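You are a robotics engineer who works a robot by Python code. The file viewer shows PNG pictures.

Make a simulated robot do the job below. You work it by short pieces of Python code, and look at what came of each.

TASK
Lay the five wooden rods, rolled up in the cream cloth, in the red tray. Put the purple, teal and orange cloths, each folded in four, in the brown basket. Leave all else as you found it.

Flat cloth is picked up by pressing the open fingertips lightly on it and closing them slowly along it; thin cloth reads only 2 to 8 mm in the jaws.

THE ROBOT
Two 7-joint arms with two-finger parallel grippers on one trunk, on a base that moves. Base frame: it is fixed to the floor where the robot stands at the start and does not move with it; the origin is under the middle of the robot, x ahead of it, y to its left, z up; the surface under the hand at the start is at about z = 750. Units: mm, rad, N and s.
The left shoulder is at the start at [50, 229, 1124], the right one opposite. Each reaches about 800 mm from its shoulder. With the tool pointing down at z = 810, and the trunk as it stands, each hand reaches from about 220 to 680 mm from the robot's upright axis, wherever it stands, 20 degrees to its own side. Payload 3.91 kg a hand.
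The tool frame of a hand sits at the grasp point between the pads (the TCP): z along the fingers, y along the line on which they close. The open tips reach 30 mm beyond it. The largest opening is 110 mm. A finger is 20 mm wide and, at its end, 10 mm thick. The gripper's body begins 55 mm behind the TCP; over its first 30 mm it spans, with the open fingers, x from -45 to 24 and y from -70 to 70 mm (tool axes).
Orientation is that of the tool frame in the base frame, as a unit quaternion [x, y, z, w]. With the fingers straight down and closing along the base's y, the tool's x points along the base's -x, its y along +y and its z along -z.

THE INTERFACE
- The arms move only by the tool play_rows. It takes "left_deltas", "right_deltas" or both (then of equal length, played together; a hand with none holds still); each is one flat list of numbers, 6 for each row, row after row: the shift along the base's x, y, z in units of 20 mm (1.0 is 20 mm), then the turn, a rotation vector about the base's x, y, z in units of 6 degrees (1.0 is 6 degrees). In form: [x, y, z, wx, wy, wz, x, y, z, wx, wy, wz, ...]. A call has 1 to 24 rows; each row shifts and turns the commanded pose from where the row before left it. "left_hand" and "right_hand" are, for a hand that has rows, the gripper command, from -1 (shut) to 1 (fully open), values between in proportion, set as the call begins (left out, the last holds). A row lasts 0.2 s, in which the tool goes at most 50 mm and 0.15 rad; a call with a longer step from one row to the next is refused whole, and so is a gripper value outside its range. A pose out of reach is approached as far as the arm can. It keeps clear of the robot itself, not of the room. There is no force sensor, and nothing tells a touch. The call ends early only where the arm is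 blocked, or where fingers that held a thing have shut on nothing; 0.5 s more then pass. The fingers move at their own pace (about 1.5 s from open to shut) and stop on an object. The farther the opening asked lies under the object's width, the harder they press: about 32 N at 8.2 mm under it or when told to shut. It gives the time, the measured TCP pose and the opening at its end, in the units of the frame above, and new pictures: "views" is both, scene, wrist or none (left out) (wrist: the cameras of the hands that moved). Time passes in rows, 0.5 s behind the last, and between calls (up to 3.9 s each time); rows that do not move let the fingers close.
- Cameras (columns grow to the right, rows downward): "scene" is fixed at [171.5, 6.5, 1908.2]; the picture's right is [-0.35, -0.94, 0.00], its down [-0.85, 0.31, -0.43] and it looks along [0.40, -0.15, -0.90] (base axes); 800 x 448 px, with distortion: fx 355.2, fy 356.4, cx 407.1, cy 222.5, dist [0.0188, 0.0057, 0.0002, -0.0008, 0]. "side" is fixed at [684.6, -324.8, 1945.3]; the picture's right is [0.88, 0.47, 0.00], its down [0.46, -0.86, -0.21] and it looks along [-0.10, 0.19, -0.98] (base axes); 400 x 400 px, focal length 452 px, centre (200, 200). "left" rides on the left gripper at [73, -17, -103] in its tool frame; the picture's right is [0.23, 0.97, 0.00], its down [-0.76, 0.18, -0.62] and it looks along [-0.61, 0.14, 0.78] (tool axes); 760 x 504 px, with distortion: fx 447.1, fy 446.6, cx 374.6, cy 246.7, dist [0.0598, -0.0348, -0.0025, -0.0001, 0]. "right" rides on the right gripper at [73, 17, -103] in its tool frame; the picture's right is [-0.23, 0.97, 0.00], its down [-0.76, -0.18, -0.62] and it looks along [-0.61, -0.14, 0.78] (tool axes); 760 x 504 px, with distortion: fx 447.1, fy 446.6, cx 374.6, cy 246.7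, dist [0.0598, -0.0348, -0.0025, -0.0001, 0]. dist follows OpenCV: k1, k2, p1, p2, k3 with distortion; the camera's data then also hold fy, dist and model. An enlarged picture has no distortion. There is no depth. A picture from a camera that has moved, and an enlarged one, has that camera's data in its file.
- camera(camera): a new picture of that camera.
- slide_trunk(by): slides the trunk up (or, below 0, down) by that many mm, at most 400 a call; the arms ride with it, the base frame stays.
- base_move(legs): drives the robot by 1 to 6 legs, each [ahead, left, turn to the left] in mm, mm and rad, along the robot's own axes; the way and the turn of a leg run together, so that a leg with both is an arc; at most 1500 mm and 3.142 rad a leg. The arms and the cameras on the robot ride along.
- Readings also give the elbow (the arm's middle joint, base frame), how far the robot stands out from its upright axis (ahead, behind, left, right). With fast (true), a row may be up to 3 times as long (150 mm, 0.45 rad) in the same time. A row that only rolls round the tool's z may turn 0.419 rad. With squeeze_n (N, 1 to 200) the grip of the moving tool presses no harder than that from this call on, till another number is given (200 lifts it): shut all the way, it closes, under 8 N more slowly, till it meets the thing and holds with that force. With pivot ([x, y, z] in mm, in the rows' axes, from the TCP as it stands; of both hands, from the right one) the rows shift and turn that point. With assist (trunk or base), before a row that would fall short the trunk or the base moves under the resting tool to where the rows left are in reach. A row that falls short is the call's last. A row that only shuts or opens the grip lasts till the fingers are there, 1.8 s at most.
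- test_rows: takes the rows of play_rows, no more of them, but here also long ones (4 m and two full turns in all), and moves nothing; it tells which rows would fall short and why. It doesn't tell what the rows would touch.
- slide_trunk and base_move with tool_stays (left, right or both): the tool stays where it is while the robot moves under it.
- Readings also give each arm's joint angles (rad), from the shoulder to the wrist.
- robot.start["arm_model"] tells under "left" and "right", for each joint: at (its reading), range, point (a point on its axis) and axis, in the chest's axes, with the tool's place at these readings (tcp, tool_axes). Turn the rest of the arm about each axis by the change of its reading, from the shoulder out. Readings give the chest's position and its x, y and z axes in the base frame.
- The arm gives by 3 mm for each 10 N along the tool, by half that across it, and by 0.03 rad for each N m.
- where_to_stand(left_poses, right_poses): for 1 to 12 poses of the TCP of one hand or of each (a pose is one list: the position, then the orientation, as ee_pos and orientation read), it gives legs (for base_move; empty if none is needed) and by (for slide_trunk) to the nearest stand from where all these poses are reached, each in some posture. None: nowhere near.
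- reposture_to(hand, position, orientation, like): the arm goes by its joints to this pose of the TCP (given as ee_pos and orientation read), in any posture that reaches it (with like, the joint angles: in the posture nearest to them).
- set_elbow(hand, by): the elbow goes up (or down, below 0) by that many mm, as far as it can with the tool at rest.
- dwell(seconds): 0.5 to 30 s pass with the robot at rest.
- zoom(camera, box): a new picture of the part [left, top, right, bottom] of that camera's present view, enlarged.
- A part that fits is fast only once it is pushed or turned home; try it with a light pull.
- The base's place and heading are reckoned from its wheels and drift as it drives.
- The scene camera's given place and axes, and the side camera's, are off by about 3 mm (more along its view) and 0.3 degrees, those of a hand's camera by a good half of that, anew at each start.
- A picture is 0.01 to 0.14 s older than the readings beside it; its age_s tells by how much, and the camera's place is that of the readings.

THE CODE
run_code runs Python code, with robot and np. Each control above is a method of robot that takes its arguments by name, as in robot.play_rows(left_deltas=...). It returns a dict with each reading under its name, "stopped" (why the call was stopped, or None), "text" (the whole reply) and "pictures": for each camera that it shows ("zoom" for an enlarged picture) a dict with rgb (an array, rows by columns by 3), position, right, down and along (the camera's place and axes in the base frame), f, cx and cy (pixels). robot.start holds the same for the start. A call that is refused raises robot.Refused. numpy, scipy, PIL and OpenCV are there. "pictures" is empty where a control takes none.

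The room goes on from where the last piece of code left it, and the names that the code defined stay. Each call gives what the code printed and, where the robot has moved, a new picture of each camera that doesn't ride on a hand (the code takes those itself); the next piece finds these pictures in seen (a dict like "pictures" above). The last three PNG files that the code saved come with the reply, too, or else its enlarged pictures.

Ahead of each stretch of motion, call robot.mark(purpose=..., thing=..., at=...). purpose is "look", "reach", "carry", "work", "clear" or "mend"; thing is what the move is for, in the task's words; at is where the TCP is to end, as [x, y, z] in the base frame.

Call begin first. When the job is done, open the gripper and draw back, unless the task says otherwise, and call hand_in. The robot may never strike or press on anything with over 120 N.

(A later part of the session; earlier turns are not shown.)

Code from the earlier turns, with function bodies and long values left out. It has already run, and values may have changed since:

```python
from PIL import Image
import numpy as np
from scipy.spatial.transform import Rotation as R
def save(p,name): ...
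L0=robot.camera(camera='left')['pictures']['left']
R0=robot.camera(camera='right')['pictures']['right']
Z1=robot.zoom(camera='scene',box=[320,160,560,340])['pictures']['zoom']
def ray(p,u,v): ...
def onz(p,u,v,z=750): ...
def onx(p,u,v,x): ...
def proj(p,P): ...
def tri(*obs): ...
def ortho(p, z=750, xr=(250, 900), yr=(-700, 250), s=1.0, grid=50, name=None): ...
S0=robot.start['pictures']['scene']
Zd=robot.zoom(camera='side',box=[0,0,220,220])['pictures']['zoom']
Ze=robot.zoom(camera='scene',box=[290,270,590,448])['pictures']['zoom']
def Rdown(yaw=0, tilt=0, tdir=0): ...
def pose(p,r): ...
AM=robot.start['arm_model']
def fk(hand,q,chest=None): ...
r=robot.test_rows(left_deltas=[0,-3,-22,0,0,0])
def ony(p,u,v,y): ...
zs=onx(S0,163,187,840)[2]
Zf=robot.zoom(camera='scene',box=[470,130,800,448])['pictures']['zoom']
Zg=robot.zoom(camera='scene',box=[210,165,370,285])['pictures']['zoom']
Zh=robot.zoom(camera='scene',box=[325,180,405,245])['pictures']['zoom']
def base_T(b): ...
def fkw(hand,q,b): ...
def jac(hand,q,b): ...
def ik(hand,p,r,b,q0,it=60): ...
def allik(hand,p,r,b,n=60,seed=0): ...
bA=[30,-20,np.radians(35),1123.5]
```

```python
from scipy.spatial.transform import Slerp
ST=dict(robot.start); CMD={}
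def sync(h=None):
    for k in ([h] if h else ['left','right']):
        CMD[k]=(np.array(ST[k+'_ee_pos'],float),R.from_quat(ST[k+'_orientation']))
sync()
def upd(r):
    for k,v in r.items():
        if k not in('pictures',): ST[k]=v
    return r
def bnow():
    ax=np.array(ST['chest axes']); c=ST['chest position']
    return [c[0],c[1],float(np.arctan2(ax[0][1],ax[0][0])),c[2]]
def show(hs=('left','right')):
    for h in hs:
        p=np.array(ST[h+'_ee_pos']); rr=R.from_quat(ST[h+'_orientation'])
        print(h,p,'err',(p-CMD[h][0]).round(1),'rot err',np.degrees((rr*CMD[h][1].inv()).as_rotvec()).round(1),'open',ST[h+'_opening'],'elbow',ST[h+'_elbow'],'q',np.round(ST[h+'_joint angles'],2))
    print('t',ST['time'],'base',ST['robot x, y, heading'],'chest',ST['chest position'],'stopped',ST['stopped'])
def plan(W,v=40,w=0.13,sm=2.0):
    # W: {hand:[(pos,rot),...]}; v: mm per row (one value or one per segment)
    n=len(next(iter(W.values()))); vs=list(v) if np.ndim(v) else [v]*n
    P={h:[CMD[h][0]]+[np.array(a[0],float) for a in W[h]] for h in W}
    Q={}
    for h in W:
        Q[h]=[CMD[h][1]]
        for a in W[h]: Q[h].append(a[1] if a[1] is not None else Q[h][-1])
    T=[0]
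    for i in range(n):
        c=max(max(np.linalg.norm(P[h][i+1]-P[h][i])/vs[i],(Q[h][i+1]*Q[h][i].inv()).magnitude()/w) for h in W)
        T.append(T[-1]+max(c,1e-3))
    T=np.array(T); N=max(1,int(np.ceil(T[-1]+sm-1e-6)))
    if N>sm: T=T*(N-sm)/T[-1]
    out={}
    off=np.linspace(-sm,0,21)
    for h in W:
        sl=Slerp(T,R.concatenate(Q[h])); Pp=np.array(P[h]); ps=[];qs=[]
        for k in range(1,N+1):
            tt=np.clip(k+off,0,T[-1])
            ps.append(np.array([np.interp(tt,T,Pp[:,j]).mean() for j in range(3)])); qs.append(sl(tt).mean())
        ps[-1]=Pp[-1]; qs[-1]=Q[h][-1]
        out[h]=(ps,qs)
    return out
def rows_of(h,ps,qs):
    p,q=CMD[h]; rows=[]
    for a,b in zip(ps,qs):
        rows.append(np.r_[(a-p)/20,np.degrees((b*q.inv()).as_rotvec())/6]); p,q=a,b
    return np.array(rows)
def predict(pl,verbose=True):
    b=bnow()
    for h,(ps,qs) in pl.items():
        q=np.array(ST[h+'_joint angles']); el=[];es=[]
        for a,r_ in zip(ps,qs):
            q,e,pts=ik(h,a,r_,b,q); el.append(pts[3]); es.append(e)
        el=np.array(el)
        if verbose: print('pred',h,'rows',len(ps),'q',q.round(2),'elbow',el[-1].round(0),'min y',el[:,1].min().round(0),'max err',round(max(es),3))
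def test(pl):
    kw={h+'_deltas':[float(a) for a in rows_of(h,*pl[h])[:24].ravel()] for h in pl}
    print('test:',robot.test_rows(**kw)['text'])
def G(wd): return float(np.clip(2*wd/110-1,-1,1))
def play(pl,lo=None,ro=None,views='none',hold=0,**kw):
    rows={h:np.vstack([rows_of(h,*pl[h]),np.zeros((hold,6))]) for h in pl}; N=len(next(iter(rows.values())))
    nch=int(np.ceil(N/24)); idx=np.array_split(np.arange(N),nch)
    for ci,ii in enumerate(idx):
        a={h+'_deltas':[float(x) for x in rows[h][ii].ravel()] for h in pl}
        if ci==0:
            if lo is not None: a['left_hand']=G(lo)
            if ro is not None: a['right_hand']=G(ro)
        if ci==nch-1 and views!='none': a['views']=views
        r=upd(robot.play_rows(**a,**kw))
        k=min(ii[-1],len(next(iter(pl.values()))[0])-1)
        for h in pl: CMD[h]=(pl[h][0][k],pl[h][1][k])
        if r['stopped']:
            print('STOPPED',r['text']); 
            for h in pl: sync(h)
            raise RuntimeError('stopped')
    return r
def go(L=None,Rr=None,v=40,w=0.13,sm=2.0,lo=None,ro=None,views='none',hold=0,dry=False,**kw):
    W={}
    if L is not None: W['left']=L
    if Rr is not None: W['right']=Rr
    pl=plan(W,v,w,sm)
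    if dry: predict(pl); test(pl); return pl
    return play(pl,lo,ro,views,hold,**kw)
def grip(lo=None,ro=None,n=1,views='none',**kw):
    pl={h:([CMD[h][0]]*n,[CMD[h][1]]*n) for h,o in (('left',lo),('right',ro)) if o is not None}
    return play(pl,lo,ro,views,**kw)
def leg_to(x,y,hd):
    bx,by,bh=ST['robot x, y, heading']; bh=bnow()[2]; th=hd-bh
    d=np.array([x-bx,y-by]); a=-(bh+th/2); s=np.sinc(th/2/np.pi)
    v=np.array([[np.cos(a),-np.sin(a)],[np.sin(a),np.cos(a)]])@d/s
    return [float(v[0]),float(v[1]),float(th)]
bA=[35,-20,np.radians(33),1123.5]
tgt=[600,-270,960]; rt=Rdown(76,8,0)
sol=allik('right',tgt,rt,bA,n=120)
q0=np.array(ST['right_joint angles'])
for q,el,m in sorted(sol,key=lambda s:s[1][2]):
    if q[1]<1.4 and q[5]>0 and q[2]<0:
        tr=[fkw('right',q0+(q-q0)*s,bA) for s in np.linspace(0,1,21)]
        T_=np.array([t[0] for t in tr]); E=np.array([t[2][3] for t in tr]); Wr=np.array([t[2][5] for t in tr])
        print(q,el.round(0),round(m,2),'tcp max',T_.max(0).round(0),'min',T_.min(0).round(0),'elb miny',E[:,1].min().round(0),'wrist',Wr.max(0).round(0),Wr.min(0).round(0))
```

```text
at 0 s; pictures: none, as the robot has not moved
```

```python
def lst(hand,p,r_,b,n=80,flt=lambda q:True):
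    sol=allik(hand,p,r_,b,n=n); last=None
    for q,el,m in sorted(sol,key=lambda s:s[1][2]):
        if flt(q) and (last is None or np.abs(q-last).max()>.15): print(q,el.round(0),round(m,2)); last=q
f1=lambda q:q[1]<1.5 and q[5]>0
print('hover'); lst('right',tgt,rt,bA,150,f1)
print('R4'); lst('right',[733,-276,782],rt,bA,150,f1)
bB=[85,-85,0,1123.5]
print('B near R'); lst('right',[385,-198,780],Rdown(90),bB,150,f1)
print('B far R'); lst('right',[640,-198,780],Rdown(90),bB,150,f1)
print('B basket R'); lst('right',[500,-455,790],Rdown(-90),bB,150,f1)
```

```text
hover
[-0.1   1.13  0.56  1.92 -1.98  2.    2.46] [ 361. -421.  999.] 0.01
[ 1.18 -0.04  1.15  1.92  1.98  2.    0.72] [ 449.  -33. 1011.] 0.01
[-0.2   1.19  0.6   1.92 -1.92  1.93  2.49] [ 357. -432. 1017.] 0.08
[ 1.2  -0.05  1.17  1.92  1.96  1.98  0.71] [ 449.  -29. 1018.] 0.03
[-0.46  1.3   0.74  1.92 -1.82  1.8   2.53] [ 351. -448. 1053.] 0.21
[ 1.35 -0.1   1.3   1.92  1.84  1.82  0.65] [ 451.  -10. 1060.] 0.18
[-0.58  1.33  0.83  1.92 -1.78  1.76  2.54] [ 349. -452. 1065.] 0.25
[ 1.4  -0.11  1.35  1.92  1.79  1.77  0.64] [ 451.   -5. 1076.] 0.24
[-0.96  1.38  1.13  1.92 -1.71  1.66  2.56] [ 346. -458. 1093.] 0.19
[ 1.47 -0.12  1.41  1.92  1.74  1.69  0.63] [ 450.   -1. 1097.] 0.28
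[-1.15  1.4   1.29  1.92 -1.69  1.62  2.57] [ 345. -460. 1104.] 0.0
[ 1.57 -0.14  1.49  1.92  1.68  1.6   0.61] [ 449.    3. 1123.] 0.27
[ 1.78 -0.13  1.67  1.92  1.53  1.39  0.61] [ 444.   -1. 1184.] 0.27
[ 1.95 -0.1   1.82  1.92  1.41  1.2   0.62] [ 438.  -16. 1235.] 0.3
[2.3  0.04 2.11 1.92 1.06 0.84 0.77] [ 417.  -81. 1322.] 0.44
[2.42 0.12 2.2  1.92 0.88 0.72 0.89] [ 408. -114. 1345.] 0.36
[ 2.97  0.67  2.56  1.92 -0.71  0.64  2.16] [ 360. -323. 1353.] 0.0
[2.52 0.2  2.28 1.92 0.67 0.62 1.05] [ 399. -149. 1361.] 0.28
[ 2.86  0.55  2.51  1.92 -0.42  0.55  1.93] [ 368. -282. 1367.] 0.06
R4
[ 0.49  0.6   0.42  1.14 -2.86  1.7   1.79] [ 412. -264.  909.] 0.0
[0.7  0.34 0.85 1.14 2.86 1.7  1.46] [ 429. -177.  912.] 0.0
[ 0.44  0.69  0.29  1.14 -2.69  1.66  1.89] [ 411. -290.  919.] 0.17
[0.78 0.28 0.98 1.14 2.7  1.66 1.37] [ 436. -153.  923.] 0.17
[ 0.43  0.73  0.23  1.14 -2.62  1.64  1.93] [ 410. -300.  925.] 0.24
[0.88 0.22 1.13 1.14 2.52 1.61 1.27] [ 446. -130.  939.] 0.34
[ 0.41  0.96 -0.12  1.14 -2.27  1.49  2.11] [ 414. -347.  966.] 0.51
[1.05 0.17 1.38 1.14 2.24 1.48 1.13] [ 462. -101.  977.] 0.53
[ 0.43  1.01 -0.23  1.14 -2.18  1.45  2.14] [ 417. -356.  979.] 0.56
[1.13 0.16 1.5  1.14 2.12 1.41 1.09] [469. -93. 995.] 0.56
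[ 0.69  1.21 -0.84  1.14 -1.83  1.23  2.25] [ 431. -376. 1038.] 0.76
[1.31 0.17 1.76 1.14 1.85 1.24 1.01] [ 485.  -86. 1043.] 0.57
[ 0.87  1.25 -1.12  1.14 -1.73  1.16  2.26] [ 437. -376. 1057.] 0.74
[1.4  0.19 1.88 1.14 1.72 1.15 0.99] [ 492.  -89. 1066.] 0.59
[ 1.16  1.27 -1.54  1.14 -1.59  1.07  2.27] [ 444. -374. 1080.] 0.73
[ 1.3   1.27 -1.74  1.14 -1.52  1.02  2.27] [ 448. -371. 1091.] 0.73
[1.65 0.33 2.27 1.14 1.26 0.87 1.02] [ 506. -123. 1133.] 0.3
[ 1.8   1.16 -2.54  1.14 -1.17  0.82  2.21] [ 467. -346. 1138.] 0.03
[1.73 0.4  2.4  1.14 1.06 0.77 1.07] [ 508. -143. 1153.] 0.16
[1.79 0.47 2.52 1.14 0.85 0.69 1.16] [ 509. -165. 1167.] 0.04
B near R
[ 0.33  0.46 -0.83  2.19 -2.53  2.01  2.64] [ 241. -437.  859.] 0.0
[ 0.48  0.56 -1.    2.19 -2.39  1.9   2.78] [ 271. -464.  888.] 0.11
[ 0.68  0.64 -1.21  2.19 -2.27  1.76  2.92] [ 304. -484.  925.] 0.09
[ 0.82  0.67 -1.36  2.19 -2.2   1.66  2.99] [ 325. -492.  954.] 0.01
[ 1.53  0.57 -2.11  2.19 -1.95  1.14 -3.  ] [ 404. -468. 1102.] 0.0
[ 1.88  0.28 -2.5   2.19 -1.85  0.72 -2.83] [ 427. -389. 1198.] 0.06
B far R
[ 0.72 -0.3   0.07  1.1   2.86  1.82  1.64] [ 346. -224.  914.] 0.0
[ 0.77 -0.01 -0.42  1.1  -2.85  1.82  1.96] [ 364. -304.  914.] 0.01
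[ 0.73 -0.37  0.2   1.1   2.73  1.8   1.57] [ 344. -206.  920.] 0.03
[ 0.83  0.09 -0.61  1.1  -2.64  1.78  2.07] [ 374. -331.  926.] 0.22
[ 0.92  0.19 -0.84  1.1  -2.4   1.7   2.18] [ 387. -358.  947.] 0.31
[ 1.    0.25 -1.04  1.1  -2.22  1.62  2.25] [ 397. -375.  968.] 0.39
[ 1.18  0.32 -1.38  1.1  -1.93  1.46  2.34] [ 414. -392. 1011.] 0.55
[ 1.31  0.32 -1.64  1.1  -1.73  1.33  2.38] [ 425. -394. 1045.] 0.62
[ 1.45  0.3  -1.9   1.1  -1.51  1.19  2.38] [ 434. -387. 1080.] 0.62
[ 1.64  0.18 -2.32  1.1  -1.11  0.97  2.32] [ 443. -356. 1133.] 0.24
[ 1.73  0.08 -2.55  1.1  -0.83  0.86  2.22] [ 444. -328. 1156.] 0.01
B basket R
[ 0.25  0.54  0.01  1.77 -2.56  2.   -1.46] [ 220. -474.  871.] 0.01
[ 0.56 -0.26  0.75  1.77  2.54  1.99 -2.43] [ 308. -249.  874.] 0.02
[ 0.25  0.61 -0.05  1.77 -2.48  1.96 -1.4 ] [ 218. -490.  882.] 0.05
[ 0.61 -0.31  0.83  1.77  2.45  1.94 -2.5 ] [ 319. -234.  886.] 0.07
[ 0.27  0.74 -0.17  1.77 -2.34  1.87 -1.3 ] [ 216. -520.  905.] 0.14
[ 0.71 -0.38  0.95  1.77  2.33  1.86 -2.59] [ 335. -215.  907.] 0.02
[ 0.34  0.91 -0.37  1.77 -2.18  1.73 -1.18] [ 218. -553.  944.] 0.28
[ 0.42  1.   -0.53  1.77 -2.08  1.63 -1.12] [ 222. -570.  971.] 0.37
[ 0.58  1.1  -0.77  1.77 -1.98  1.52 -1.06] [ 230. -585. 1004.] 0.49
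[ 0.87  1.19 -1.16  1.77 -1.87  1.38 -1.01] [ 242. -595. 1044.] 0.63
[ 1.04  1.21 -1.37  1.77 -1.82  1.31 -0.99] [ 248. -597. 1061.] 0.69
[ 1.2   1.21 -1.57  1.77 -1.78  1.26 -0.98] [ 254. -597. 1077.] 0.74
[ 1.5   1.19 -1.95  1.77 -1.69  1.14 -0.96] [ 266. -595. 1107.] 0.62
[ 1.63  1.17 -2.11  1.77 -1.65  1.09 -0.95] [ 273. -592. 1121.] 0.45
[ 1.9   1.06 -2.49  1.77 -1.53  0.92 -0.95] [ 293. -579. 1160.] 0.08
[ 1.91 -0.16  2.51  1.77  1.28  0.67 -2.87] [ 431. -276. 1211.] 0.05
at 0 s; pictures: none, as the robot has not moved
```

```python
def swing(hand,q1,b,q0=None):
    q0=np.array(ST[hand+'_joint angles']) if q0 is None else q0
    tr=[fkw(hand,q0+(q1-q0)*s,b) for s in np.linspace(0,1,21)]
    T_=np.array([t[0] for t in tr]); E=np.array([t[2][3] for t in tr])
    d=T_[-1]-T_[0]; s=np.clip((T_-T_[0])@d/(d@d),0,1); dev=np.linalg.norm(T_-T_[0]-s[:,None]*d,axis=1).max()
    return T_,E,dev
for tgt,rt in [([620,-270,930],Rdown(76,15,0)),([520,-230,930],Rdown(76,20,0)),([480,-200,950],Rdown(76,20,0))]:
    print(tgt); last=None
    for q,el,m in sorted(allik('right',tgt,rt,bA,n=120),key=lambda s:s[1][2]):
        if q[1]<1.5 and q[5]<0 and q[4]>-.3 and (last is None or np.abs(q-last).max()>.2):
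            last=q; T_,E,dev=swing('right',q,bA)
            print(q,el.round(0),round(m,2),'tcp max',T_.max(0).round(0),'min',T_.min(0).round(0),'elb miny',E[:,1].min().round(0),'dev',round(dev))
```

```text
[620, -270, 930]
[ 0.02  0.89  0.54  1.94  0.83 -2.01 -0.86] [ 354. -381.  937.] 0.0 tcp max [ 773.   -5. 1461.] min [ 451. -309.  930.] elb miny -436.0 dev 309
[-0.38  1.2   0.63  1.94  1.14 -1.69 -0.65] [ 342. -443. 1023.] 0.32 tcp max [ 777.   26. 1415.] min [ 451. -270.  930.] elb miny -444.0 dev 273
[-0.73  1.32  0.85  1.94  1.25 -1.54 -0.59] [ 340. -457. 1067.] 0.43 tcp max [ 773.   51. 1387.] min [ 451. -270.  930.] elb miny -457.0 dev 263
[-1.03  1.36  1.08  1.94  1.31 -1.46 -0.57] [ 340. -461. 1091.] 0.13 tcp max [ 769.   69. 1370.] min [ 451. -270.  930.] elb miny -461.0 dev 260
[ 2.77  0.58  2.51  1.94  2.71 -0.33 -1.19] [ 389. -277. 1353.] 0.05 tcp max [ 620.  -67. 1489.] min [ -89. -654.  759.] elb miny -474.0 dev 744
[520, -230, 930]
[-0.3   0.83  0.68  2.4   0.9  -2.01 -0.58] [ 294. -407.  927.] 0.0 tcp max [ 705.   22. 1391.] min [ 451. -230.  930.] elb miny -440.0 dev 237
[-0.71  1.07  0.87  2.4   1.09 -1.71 -0.38] [ 289. -462. 1013.] 0.11 tcp max [ 689.   52. 1350.] min [ 451. -230.  930.] elb miny -462.0 dev 216
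[-1.15  1.19  1.18  2.4   1.17 -1.51 -0.28] [ 290. -479. 1077.] 0.0 tcp max [ 671.   77. 1338.] min [ 451. -230.  930.] elb miny -479.0 dev 214
[ 2.89  0.43  2.47  2.4   0.92 -0.11  0.67] [ 348. -257. 1388.] 0.07 tcp max [ 520.  -70. 1463.] min [ -56. -472.  793.] elb miny -473.0 dev 617
[480, -200, 950]
at 0 s; pictures: none, as the robot has not moved
```

```python
for tgt,rt in [([600,-240,900],Rdown(76,30,0)),([580,-230,920],Rdown(76,40,0)),([620,-250,900],Rdown(76,35,0)),([560,-200,900],Rdown(60,35,0))]:
    print(tgt); last=None
    for q,el,m in sorted(allik('right',tgt,rt,bA,n=100),key=lambda s:s[1][2]):
        if q[1]<1.5 and q[5]<0 and -.3<q[4]<1.8 and (last is None or np.abs(q-last).max()>.15):
            last=q; T_,E,dev=swing('right',q,bA)
            print(q,el.round(0),round(m,2),'tcp max',T_.max(0).round(0),'min',T_.min(0).round(0),'elb miny',E[:,1].min().round(0),'dev',round(dev))
print(leg_to(35,-20,np.radians(33)))
```

```text
[600, -240, 900]
[ 0.47 -0.02  0.89  2.19 -0.21 -1.97 -1.81] [ 335. -111.  853.] 0.04 tcp max [ 681.  -51. 1478.] min [ 451. -443.  900.] elb miny -438.0 dev 362
[-0.04  0.54  0.6   2.19  0.46 -1.87 -1.01] [ 298. -324.  863.] 0.14 tcp max [ 741.  -16. 1409.] min [ 451. -289.  900.] elb miny -436.0 dev 274
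[-0.19  0.72  0.57  2.19  0.62 -1.75 -0.81] [ 295. -378.  899.] 0.25 tcp max [ 744.   -2. 1386.] min [ 451. -254.  900.] elb miny -437.0 dev 254
[-0.58  1.08  0.65  2.19  0.84 -1.46 -0.48] [ 302. -452. 1001.] 0.32 tcp max [ 734.   32. 1338.] min [ 451. -240.  900.] elb miny -452.0 dev 224
[-0.74  1.16  0.73  2.19  0.88 -1.38 -0.41] [ 306. -462. 1031.] 0.32 tcp max [ 728.   45. 1338.] min [ 451. -240.  900.] elb miny -462.0 dev 220
[-1.02  1.25  0.92  2.19  0.93 -1.26 -0.32] [ 312. -470. 1070.] 0.13 tcp max [ 717.   64. 1338.] min [ 451. -240.  900.] elb miny -470.0 dev 220
[ 2.79  0.68  2.57  2.19  0.53 -0.31  0.94] [ 394. -303. 1337.] 0.0 tcp max [ 600.  -70. 1489.] min [ -97. -512.  742.] elb miny -476.0 dev 698
[580, -230, 920]
[ 0.41 -0.11  0.9   2.37 -0.13 -1.88 -1.81] [304. -98. 844.] 0.13 tcp max [ 661.  -50. 1457.] min [ 451. -405.  920.] elb miny -438.0 dev 323
[-0.09  0.41  0.64  2.37  0.35 -1.79 -1.05] [ 268. -303.  844.] 0.14 tcp max [ 708.  -16. 1386.] min [ 451. -268.  920.] elb miny -437.0 dev 240
[ 0.43 -0.13  0.91  2.37 -0.16 -1.87 -1.84] [307. -89. 848.] 0.14 tcp max [ 657.  -51. 1460.] min [ 451. -412.  920.] elb miny -438.0 dev 328
[-0.24  0.59  0.62  2.37  0.47 -1.7  -0.84] [ 265. -361.  876.] 0.14 tcp max [ 710.   -3. 1363.] min [ 451. -240.  920.] elb miny -438.0 dev 221
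[-0.41  0.78  0.62  2.37  0.57 -1.58 -0.64] [ 266. -412.  922.] 0.14 tcp max [ 707.   13. 1339.] min [ 451. -230.  920.] elb miny -442.0 dev 206
[-0.61  0.95  0.68  2.37  0.65 -1.46 -0.46] [ 272. -448.  975.] 0.14 tcp max [ 699.   30. 1338.] min [ 451. -230.  920.] elb miny -451.0 dev 197
[-0.82  1.07  0.78  2.37  0.69 -1.35 -0.32] [ 279. -467. 1021.] 0.14 tcp max [ 689.   47. 1338.] min [ 451. -230.  920.] elb miny -467.0 dev 195
[-1.11  1.18  0.97  2.37  0.71 -1.24 -0.19] [ 288. -478. 1067.] 0.04 tcp max [ 676.   67. 1338.] min [ 451. -230.  920.] elb miny -478.0 dev 198
[ 2.95  0.77  2.52  2.37  0.33 -0.6   1.03] [ 371. -343. 1330.] 0.01 tcp max [ 580.  -70. 1491.] min [-124. -478.  735.] elb miny -480.0 dev 703
[ 2.64  0.42  2.5   2.37 -0.21 -0.57  1.86] [ 400. -219. 1360.] 0.07 tcp max [ 580.  -70. 1504.] min [ -52. -557.  790.] elb miny -470.0 dev 676
[620, -250, 900]
[ 0.46  0.    0.92  2.16 -0.14 -1.86 -1.8 ] [ 335. -119.  851.] 0.15 tcp max [ 690.  -52. 1479.] min [ 451. -445.  900.] elb miny -438.0 dev 359
[-0.03  0.5   0.63  2.16  0.41 -1.76 -1.08] [ 295. -315.  857.] 0.25 tcp max [ 744.  -21. 1410.] min [ 451. -302.  900.] elb miny -437.0 dev 273
[-0.19  0.69  0.59  2.16  0.56 -1.65 -0.87] [ 290. -373.  892.] 0.36 tcp max [ 748.   -8. 1385.] min [ 451. -267.  900.] elb miny -438.0 dev 251
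[-0.36  0.87  0.59  2.16  0.67 -1.52 -0.69] [ 291. -418.  938.] 0.36 tcp max [ 747.    7. 1361.] min [ 451. -250.  900.] elb miny -441.0 dev 233
[-0.61  1.07  0.66  2.16  0.77 -1.36 -0.5 ] [ 297. -454. 1001.] 0.36 tcp max [ 739.   28. 1338.] min [ 451. -250.  900.] elb miny -454.0 dev 219
[-0.97  1.22  0.86  2.16  0.84 -1.2  -0.34] [ 307. -470. 1061.] 0.18 tcp max [ 725.   55. 1338.] min [ 451. -250.  900.] elb miny -470.0 dev 215
[-1.14  1.27  0.99  2.16  0.85 -1.14 -0.29] [ 311. -473. 1081.] 0.01 tcp max [ 719.   66. 1338.] min [ 451. -250.  900.] elb miny -473.0 dev 217
[ 2.84  0.79  2.56  2.16  0.46 -0.39  0.91] [ 392. -333. 1319.] 0.01 tcp max [ 620.  -70. 1496.] min [-116. -514.  724.] elb miny -479.0 dev 721
[560, -200, 900]
[ 0.16  0.02  0.66  2.4  -0.02 -1.93 -1.17] [ 267. -166.  820.] 0.08 tcp max [ 695.  -39. 1402.] min [ 451. -319.  900.] elb miny -437.0 dev 282
[-0.04  0.32  0.54  2.4   0.24 -1.89 -0.78] [ 264. -272.  832.] 0.11 tcp max [ 711.  -22. 1372.] min [ 451. -256.  900.] elb miny -436.0 dev 250
[ 0.4  -0.24  0.84  2.4  -0.27 -1.88 -1.55] [281. -64. 848.] 0.11 tcp max [ 663.  -55. 1436.] min [ 451. -390.  900.] elb miny -438.0 dev 323
[-0.15  0.5   0.5   2.4   0.37 -1.83 -0.57] [ 267. -328.  856.] 0.11 tcp max [ 713.   -9. 1355.] min [ 451. -226.  900.] elb miny -437.0 dev 233
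[-0.35  0.8   0.47  2.4   0.55 -1.67 -0.25] [ 279. -407.  920.] 0.11 tcp max [ 705.   13. 1338.] min [ 451. -200.  900.] elb miny -440.0 dev 211
[-0.65  1.1   0.56  2.4   0.68 -1.46  0.04] [ 301. -456. 1010.] 0.11 tcp max [ 686.   44. 1338.] min [ 451. -200.  900.] elb miny -456.0 dev 200
[-0.89  1.23  0.72  2.4   0.71 -1.35  0.17] [ 312. -467. 1055.] 0.11 tcp max [ 672.   65. 1338.] min [ 451. -200.  900.] elb miny -467.0 dev 202
[-1.14  1.3   0.91  2.4   0.73 -1.29  0.25] [ 320. -469. 1084.] 0.02 tcp max [ 660.   82. 1338.] min [ 451. -200.  900.] elb miny -469.0 dev 208
[26.733392813979382, -26.848136161775898, 0.5759586531581288]
at 0 s; pictures: none, as the robot has not moved
```

```python
robot.mark(purpose='reach',thing='wooden rod',at=[733,-276,782])
r=upd(robot.base_move(legs=[leg_to(35,-20,np.radians(33))])); sync(); show()
print(r['text'])
print({a:b for a,b in r['pictures']['scene'].items() if a!='rgb'})
```

```text
left [ 382.1  330.7 1244. ] err [0. 0. 0.] rot err [0. 0. 0.] open 110.0 elbow [89.8, 339.0, 1366.0] q [ 2.52  0.18 -2.24  1.06 -0.59  1.75 -2.5 ]
right [ 449.7  -69.3 1337.5] err [0. 0. 0.] rot err [0. 0. 0.] open 110.0 elbow [320.0, -300.0, 1384.9] q [-0.09  2.54  0.72  1.42 -0.56  2.   -2.61]
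t 2.1 base [34.7, -17.9, 0.577] chest [33.5, -17.9, 1123.6] stopped None
time: 2.1
left_ee_pos: [382.1, 330.7, 1244.0]
left_orientation: [-0.283, 0.959, 0.0, -0.001]
left_opening: 110.0
left_joint angles: [2.515, 0.182, -2.238, 1.059, -0.592, 1.747, -2.501]
left_elbow: [89.8, 339.0, 1366.0]
right_ee_pos: [449.7, -69.3, 1337.5]
right_orientation: [-0.279, 0.96, 0.002, 0.001]
right_opening: 110.0
right_joint angles: [-0.087, 2.543, 0.721, 1.421, -0.557, 2.005, -2.609]
right_elbow: [320.0, -300.0, 1384.9]
trunk travel left (down, up): [-344.0, 159.0]
robot x, y, heading: [34.7, -17.9, 0.577]
stands out: [530.0, 300.0, 340.0, 470.0]
chest position: [33.5, -17.9, 1123.6]
chest axes: [[0.8407, 0.5415, 0.0], [-0.5415, 0.8407, 0.0003], [0.0001, -0.0003, 1.0]]
{'position': array([ 171.5,    6.5, 1908.2]), 'right': array([-0.35, -0.94,  0.  ]), 'down': array([-0.85,  0.31, -0.43]), 'along': array([ 0.4 , -0.15, -0.9 ]), 'f': 355.2, 'cx': 407.1, 'cy': 222.5, 'fy': 356.4, 'dist': array([ 0.02,  0.01,  0.  , -0.  ,  0.  ]), 'model': 'radial', 'age_s': 0.04}
at 2 s; pictures: scene, side
```

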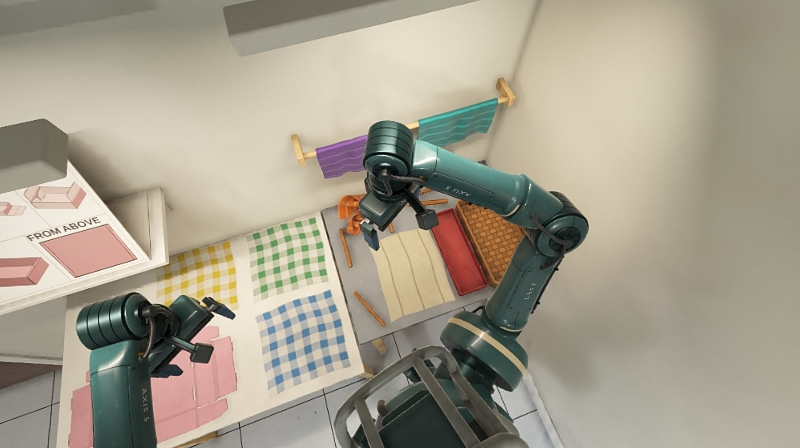

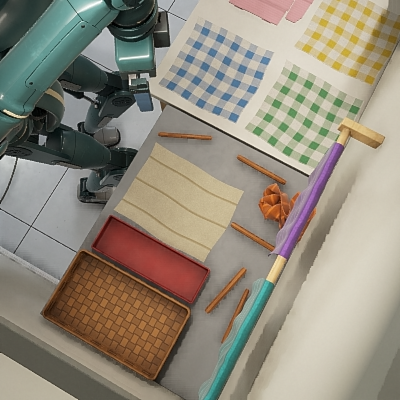

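```python
RA0=robot.camera(camera='right')['pictures']['right']
rt=Rdown(76,32,0)
r=upd(robot.reposture_to(hand='right',position=[600,-240,900],orientation=[float(a) for a in rt.as_quat()],like=[-0.3,0.82,0.58,2.19,0.68,-1.65,-0.7]))
CMD['right']=(np.array([600.,-240,900]),rt); show()
RA1=robot.camera(camera='right')['pictures']['right']; save(RA0,'r0.png'); save(RA1,'r1.png')
```

```text
left [ 381.9  331.1 1244. ] err [-0.2  0.4  0. ] rot err [0. 0. 0.] open 110.0 elbow [89.8, 339.0, 1366.0] q [ 2.52  0.18 -2.24  1.06 -0.59  1.75 -2.5 ]
right [ 600.3 -239.5  899.7] err [ 0.3  0.5 -0.3] rot err [-0.  -0.  -0.1] open 110.0 elbow [288.1, -406.0, 925.9] q [-0.31  0.83  0.57  2.2   0.67 -1.63 -0.7 ]
t 7.3 base [34.7, -17.9, 0.577] chest [33.4, -17.7, 1123.8] stopped None
at 7 s; pictures: scene, side, r0.png, r1.png
```

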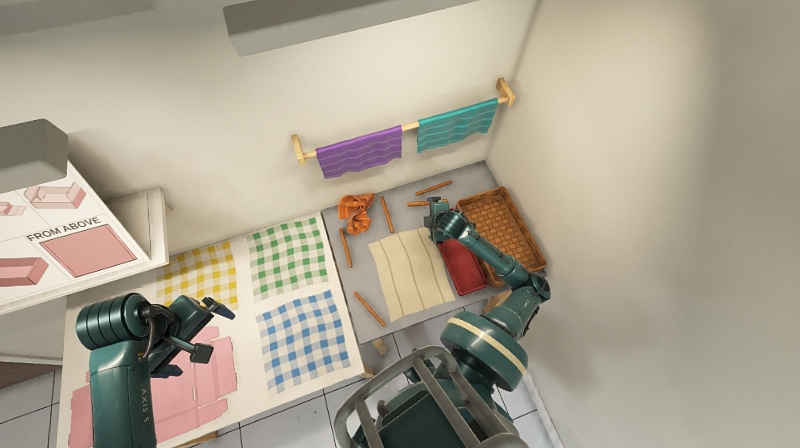

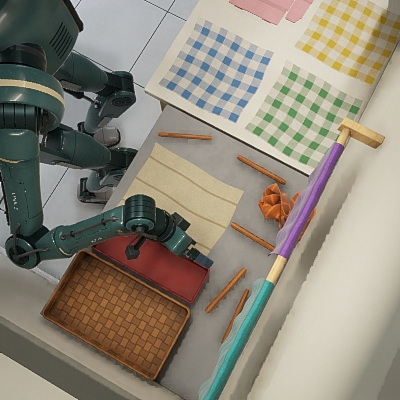

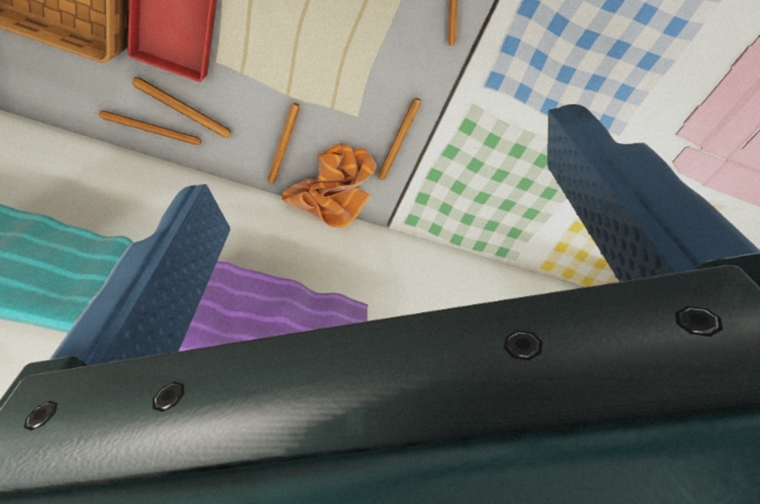

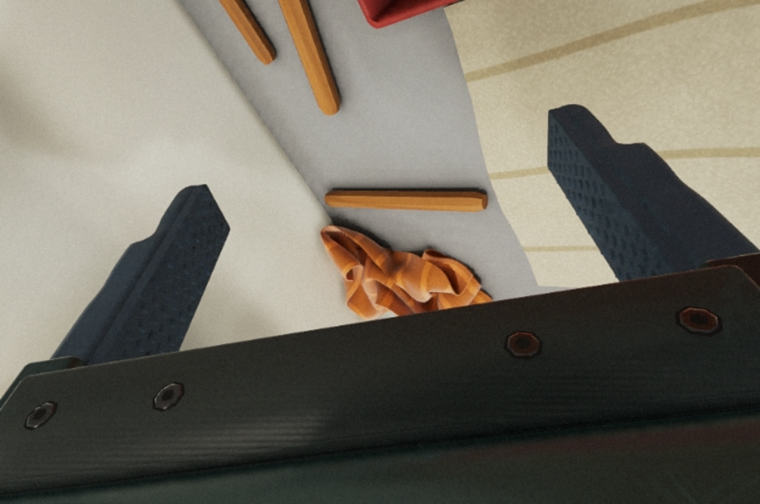

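```python
print('R4 left end',tri((RA1,330,107),(RA0,228,133),(R0,459,219)))
print('R5 left end',tri((RA1,268,58),(RA0,198,141),(R0,437,237)))
print('R3 near',tri((RA1,484,201),(RA0,295,105),(R0,506,171)))
print('R3 far',tri((RA1,329,198),(RA0,273,181),(R0,506,236)))
print('cream far right corner',tri((RA0,217,64),(R0,432,173),(Z1,367,165)))
print('cream far left corner',tri((RA1,538,287),(RA0,358,116),(L0,254,92)))
a=ortho(RA1,757,(560,880),(-420,100),1.6); b_=ortho(RA0,757,(560,880),(-420,100),1.6)
Image.fromarray(np.vstack([a,b_])).save('o1.png')
Zr=robot.zoom(camera='right',box=[200,0,500,230])['pictures']['zoom']; save(Zr,'zr.png')
```

```text
R4 left end (array([ 757.2, -212.4,  749.5]), [3.0, 2.5, 4.7])
R5 left end (array([ 790. , -257.5,  747.3]), [3.6, 2.7, 5.3])
R3 near (array([ 671.2, -121. ,  753.2]), [6.4, 1.4, 5.5])
R3 far (array([ 824.5, -127.4,  744.9]), [1.8, 1.8, 3.2])
cream far right corner (array([ 648.6, -243.2,  753.6]), [2.1, 1.8, 3.4])
cream far left corner (array([656.4, -22.7, 744.6]), [1.1, 3.4, 2.3])
at 7 s; pictures: o1.png, zr.png
```

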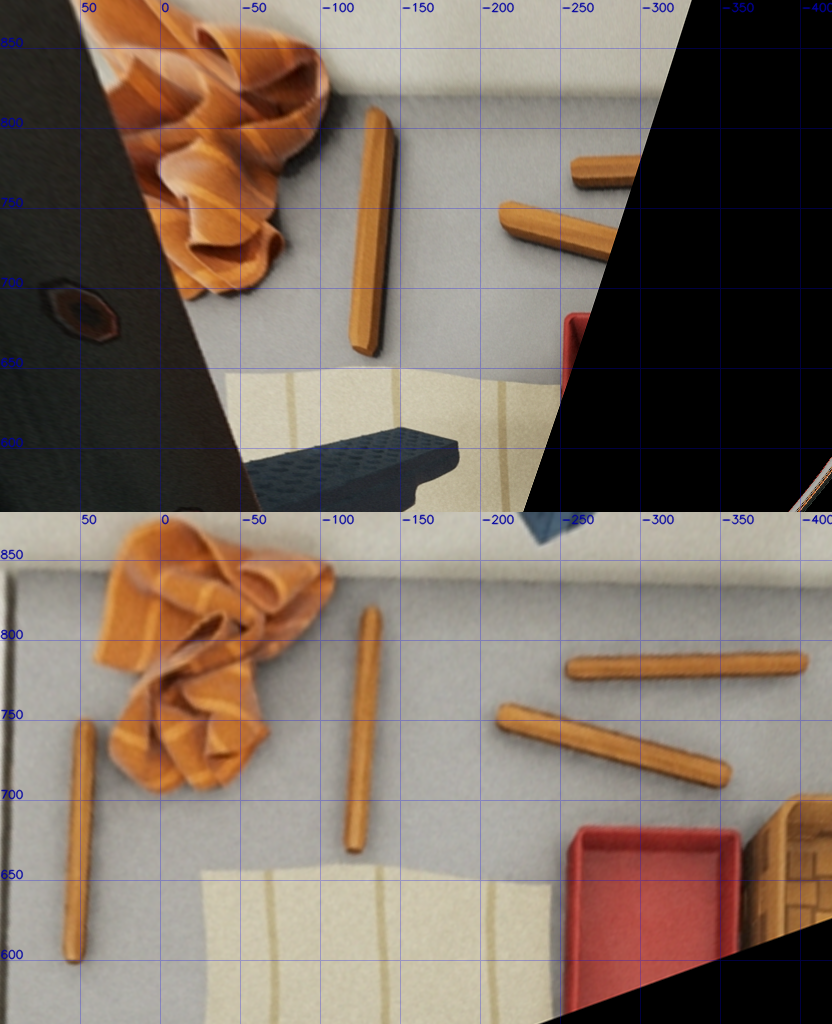

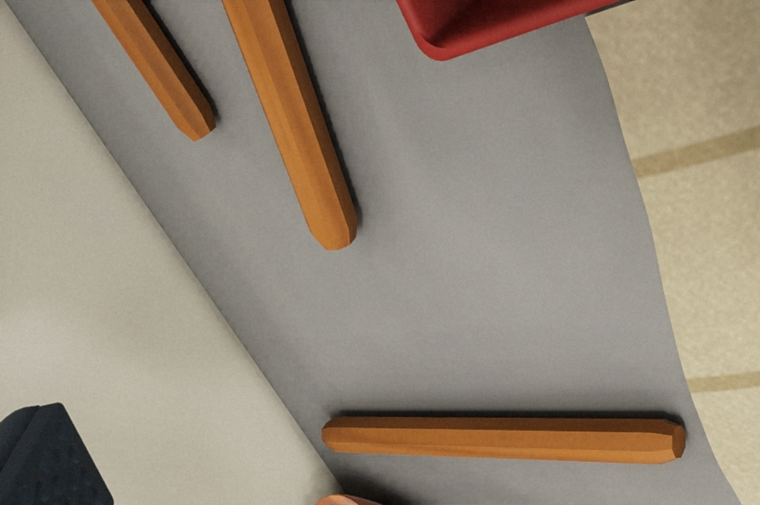

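```python
def tcp_of(tip,r_): return np.asarray(tip,float)-30*r_.apply([0,0,1])
def TP(tip,r_): return (tcp_of(tip,r_),r_)
r4=Rdown(76,18,-104)
pl=go(Rr=[TP([705,-280,800],r4)],v=35,dry=True)
r=play(pl,ro=38,views='wrist'); show(['right'])
RB=r['pictures']['right']; save(RB,'r1.png')
a=ortho(RB,753,(620,860),(-420,-100),2.5,name='o1.png')
```

```text
pred right rows 8 q [ 0.65  0.94 -0.34  1.14  0.69 -1.88 -0.97] elbow [ 441. -319.  984.] min y -406.0 max err 0.0
test: every row is in reach
right [ 707.5 -271.   828.2] err [ 0.3  0.  -0.3] rot err [-0.   0.1  0.2] open 37.5 elbow [441.0, -318.0, 981.9] q [ 0.64  0.93 -0.32  1.14  0.67 -1.88 -0.98]
t 9.3 base [34.7, -17.9, 0.577] chest [33.4, -17.7, 1123.8] stopped None
at 9 s; pictures: scene, side, r1.png, o1.png
```

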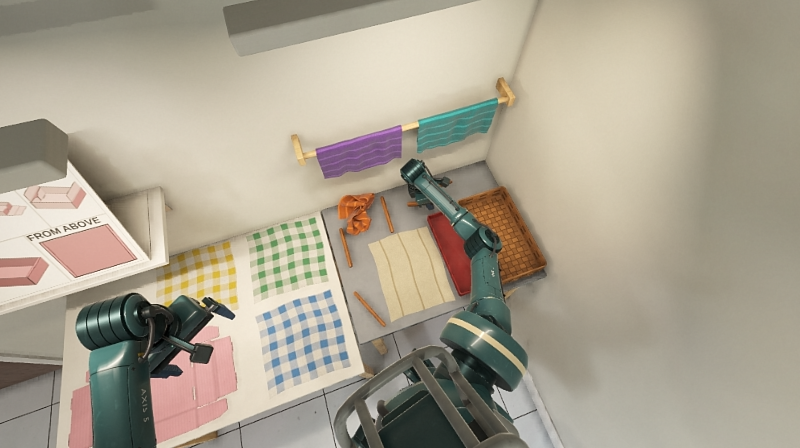

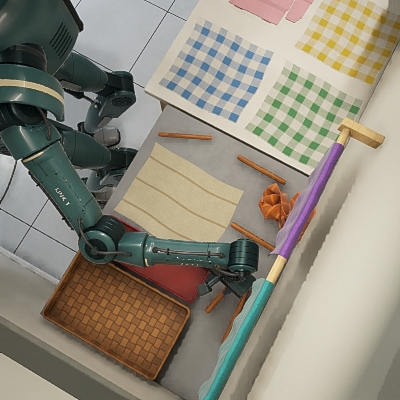

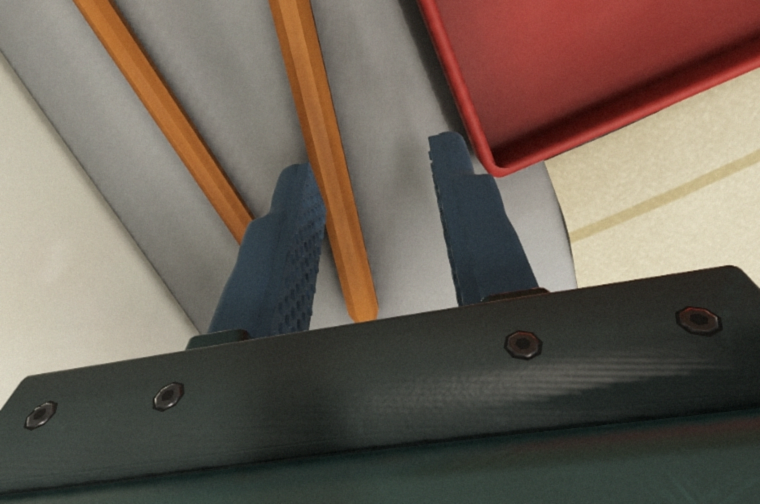

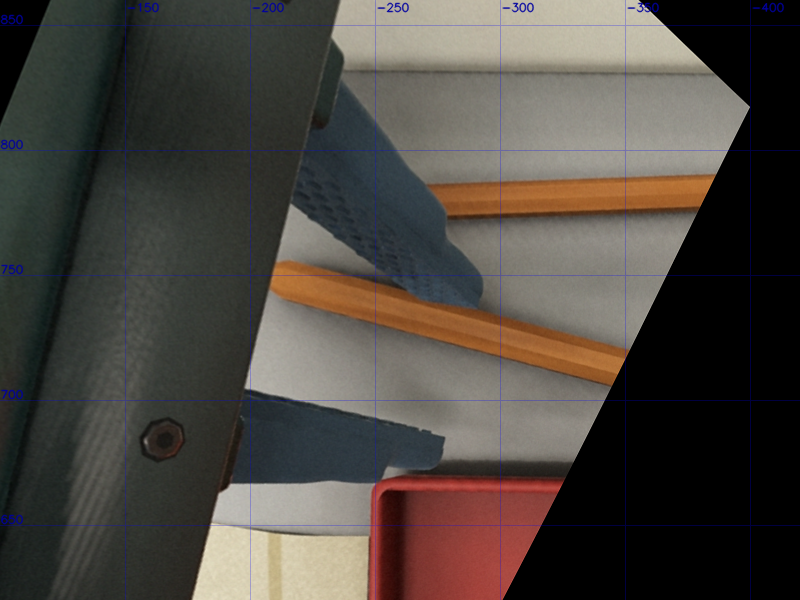

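```python
print('stripe end',tri((RB,571,237),(RA1,466,80)))
print('tray corner',tri((RB,498,171),(RA1,374,24)))
print('R4 end',tri((RB,366,318),(RA1,331,108)))
for z in (742,746,750,754):
    print(z,'wall',onz(RB,100,183,z)[0].round(1),onz(RA1,280,148,z)[0].round(1),'R4',[onz(RB,u,v,z+7).round(1) for u,v in[(290,5),(352,270)]],[onz(RA1,u,v,z+7).round(1) for u,v in[(293,2),(326,95)]])
```

```text
stripe end (array([ 645.6, -208.9,  750.7]), [0.3, 0.3])
tray corner (array([ 666.4, -258.7,  776.5]), [0.9, 0.9])
R4 end (array([ 747.9, -212.8,  754.6]), [1.8, 1.8])
742 wall 836.6 843.7 R4 [array([ 713.9, -347.2,  749. ]), array([ 744.4, -235. ,  749. ])] [array([ 734.8, -280.4,  749. ]), array([ 750.6, -222.2,  749. ])]
746 wall 833.6 837.9 R4 [array([ 713.3, -346.3,  753. ]), array([ 743.2, -236.4,  753. ])] [array([ 730.8, -280.9,  753. ]), array([ 746.4, -223.8,  753. ])]
750 wall 830.7 832.2 R4 [array([ 712.7, -345.4,  757. ]), array([ 741.9, -237.8,  757. ])] [array([ 726.9, -281.3,  757. ]), array([ 742.1, -225.3,  757. ])]
754 wall 827.7 826.4 R4 [array([ 712. , -344.6,  761. ]), array([ 740.7, -239.1,  761. ])] [array([ 722.9, -281.8,  761. ]), array([ 737.9, -226.9,  761. ])]
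at 9 s; pictures: none, as the robot has not moved
```

```python
ZT=749.0
r4=Rdown(75,18,-105)
go(Rr=[TP([729.5,-283,778],r4),TP([729.5,-283,ZT+5],r4)],v=[25,12]); show(['right'])
r=grip(ro=0,views='wrist'); show(['right']); save(r['pictures']['right'],'r1.png')
```

```text
right [ 732.5 -273.8  781.9] err [ 0.6  0.2 -0.6] rot err [ 0.   0.1 -0.2] open 37.5 elbow [455.2, -284.0, 978.8] q [ 0.75  0.83 -0.39  0.85  0.59 -1.72 -1.05]
t 11.0 base [34.7, -17.9, 0.577] chest [33.4, -17.7, 1123.8] stopped None
right [ 732.6 -273.7  781.9] err [ 0.7  0.3 -0.6] rot err [ 0.  -0.  -0.1] open 14.7 elbow [455.1, -283.0, 979.0] q [ 0.75  0.83 -0.39  0.84  0.59 -1.72 -1.05]
t 11.7 base [34.7, -17.9, 0.577] chest [33.4, -17.7, 1123.8] stopped None
at 12 s; pictures: scene, side, r1.png
```

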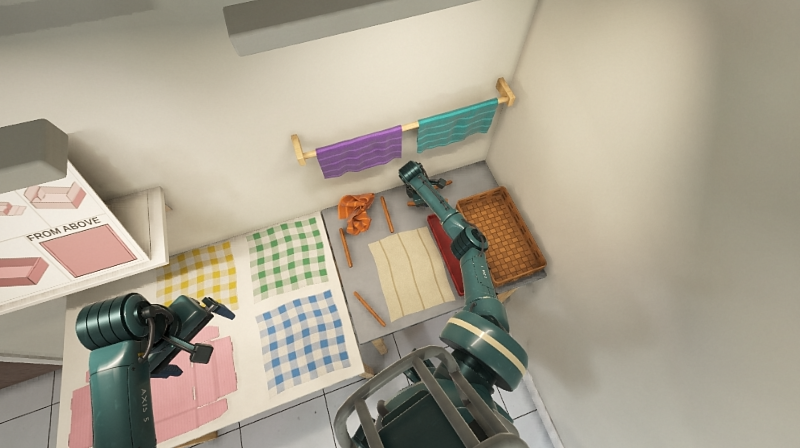

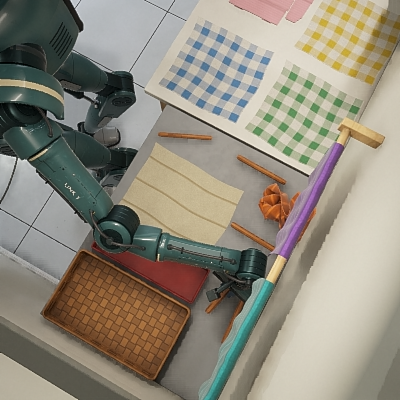

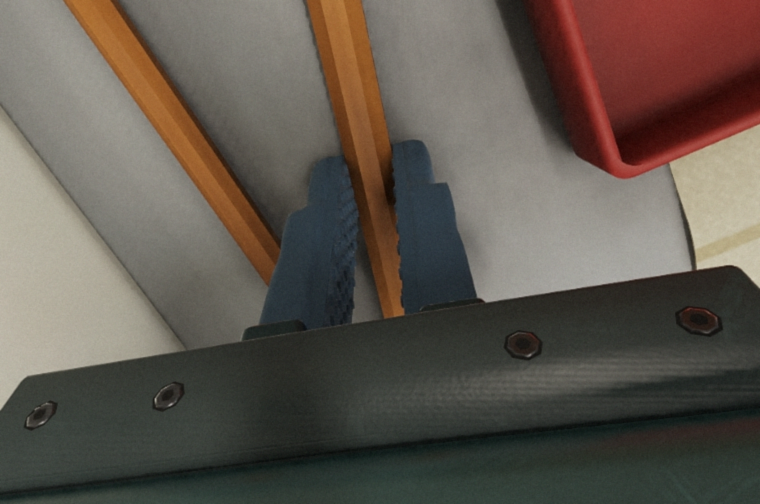

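```python
rp=Rdown(88,18,-92)
A=np.array([461,-130.5,ZT+8.5])
robot.mark(purpose='carry',thing='wooden rod onto the cream cloth',at=list(tcp_of(A,rp)))
pl=go(Rr=[TP([720,-280,790],r4),TP([660,-235,805],r4),TP([470,-135,795],rp),TP(A+[0,0,18],rp),TP(A,rp)],v=[25,40,40,25,12],dry=True)
```

```text
pred right rows 14 q [ 0.32  0.99 -0.67  2.13  0.91 -1.95 -0.15] elbow [ 396. -355.  956.] min y -366.0 max err 0.0
test: every row is in reach
at 12 s; pictures: scene, side
```

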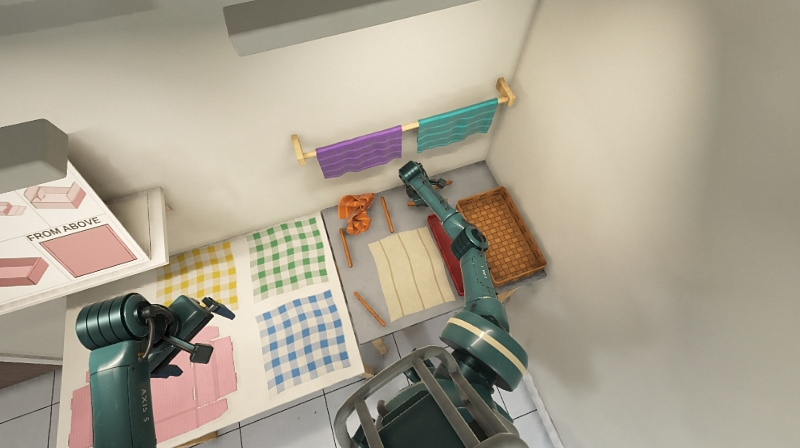

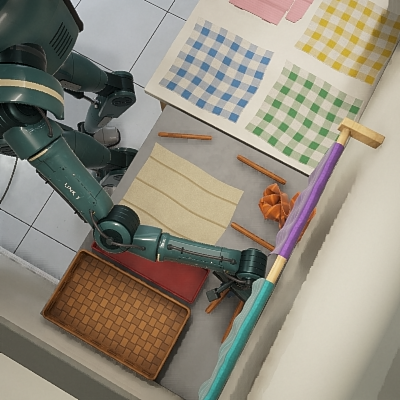

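```python
r=play(pl,views='wrist'); show(['right']); save(r['pictures']['right'],'r1.png')
ortho(r['pictures']['right'],ZT+2,(340,600),(-280,0),2.5,name='o1.png');
```

```text
right [ 461.9 -121.5  786.4] err [ 0.6 -0.3  0.4] rot err [-0.1  0.2 -0.2] open 14.7 elbow [420.0, -359.0, 994.0] q [ 0.53  1.09 -0.94  2.13  1.03 -1.83 -0.06]
t 14.9 base [34.7, -17.9, 0.577] chest [33.4, -17.7, 1123.2] stopped None
at 15 s; pictures: scene, side, r1.png, o1.png
```

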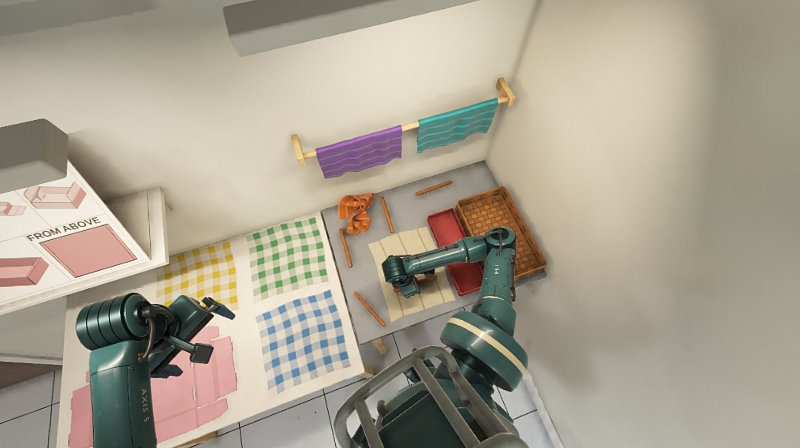

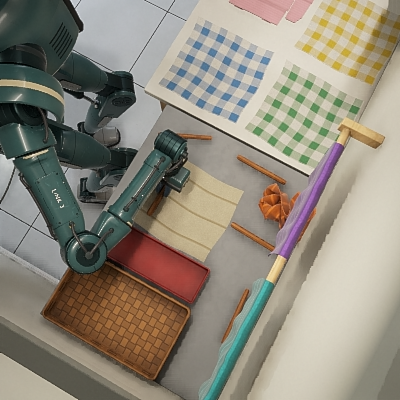

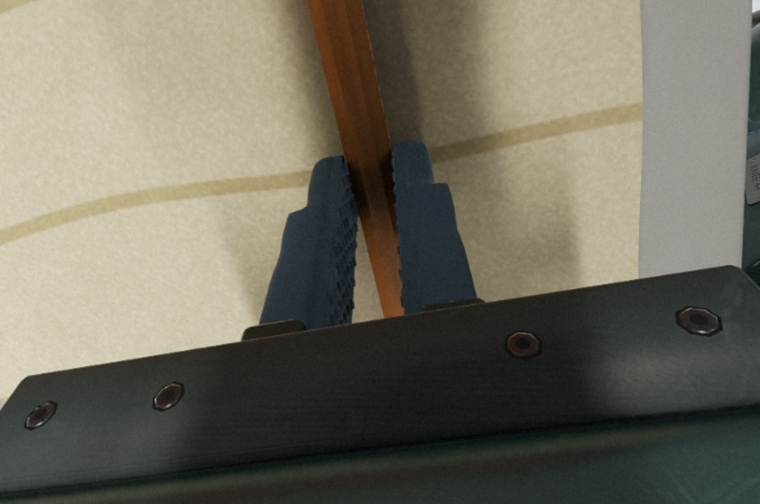

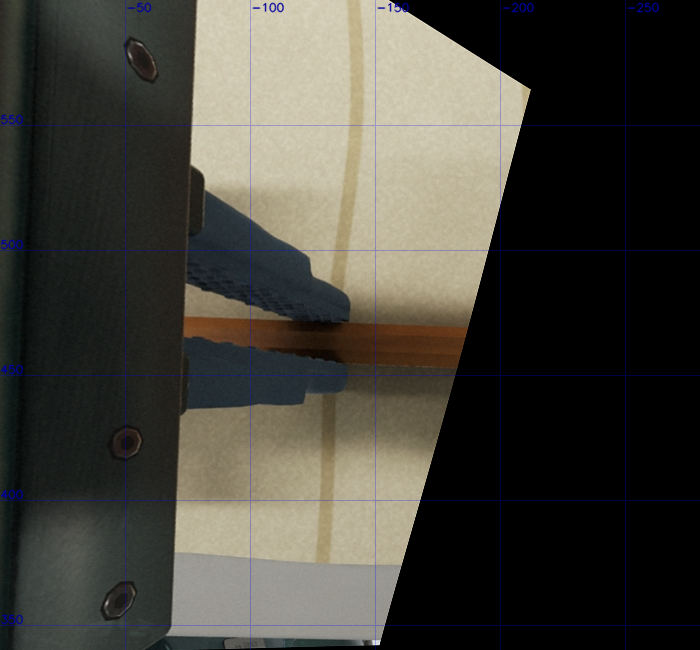

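```python
robot.mark(purpose='clear',thing='wooden rod',at=list(tcp_of(A+[0,0,30],rp)))
grip(ro=26)
r5=Rdown(91,22,-89)
robot.mark(purpose='reach',thing='wooden rod',at=list(tcp_of([752,-329,ZT+5.7],r5)))
go(Rr=[TP(A+[0,0,28],rp),TP([500,-155,800],rp)],v=[20,35],sm=1.5)
r=go(Rr=[TP([690,-300,797],r5),TP([730,-325,789],r5)],v=[42,30],ro=84,views='wrist'); show(['right'])
RC=r['pictures']['right']; save(RC,'r1.png')
ortho(RC,ZT+7,(640,860),(-440,-200),2.5,name='o1.png');
print([onz(RC,u,v,ZT).round(1) for u,v in []])
```

```text
right [ 730.3 -314.1  816.6] err [ 0.5 -0.3 -0.2] rot err [0.2 0.2 0. ] open 84.1 elbow [448.0, -344.0, 1029.9] q [ 0.83  1.1  -0.83  1.04  0.92 -1.62 -1.17]
t 19.3 base [34.7, -17.9, 0.577] chest [33.4, -17.7, 1123.2] stopped None
[]
at 19 s; pictures: scene, side, r1.png, o1.png
```

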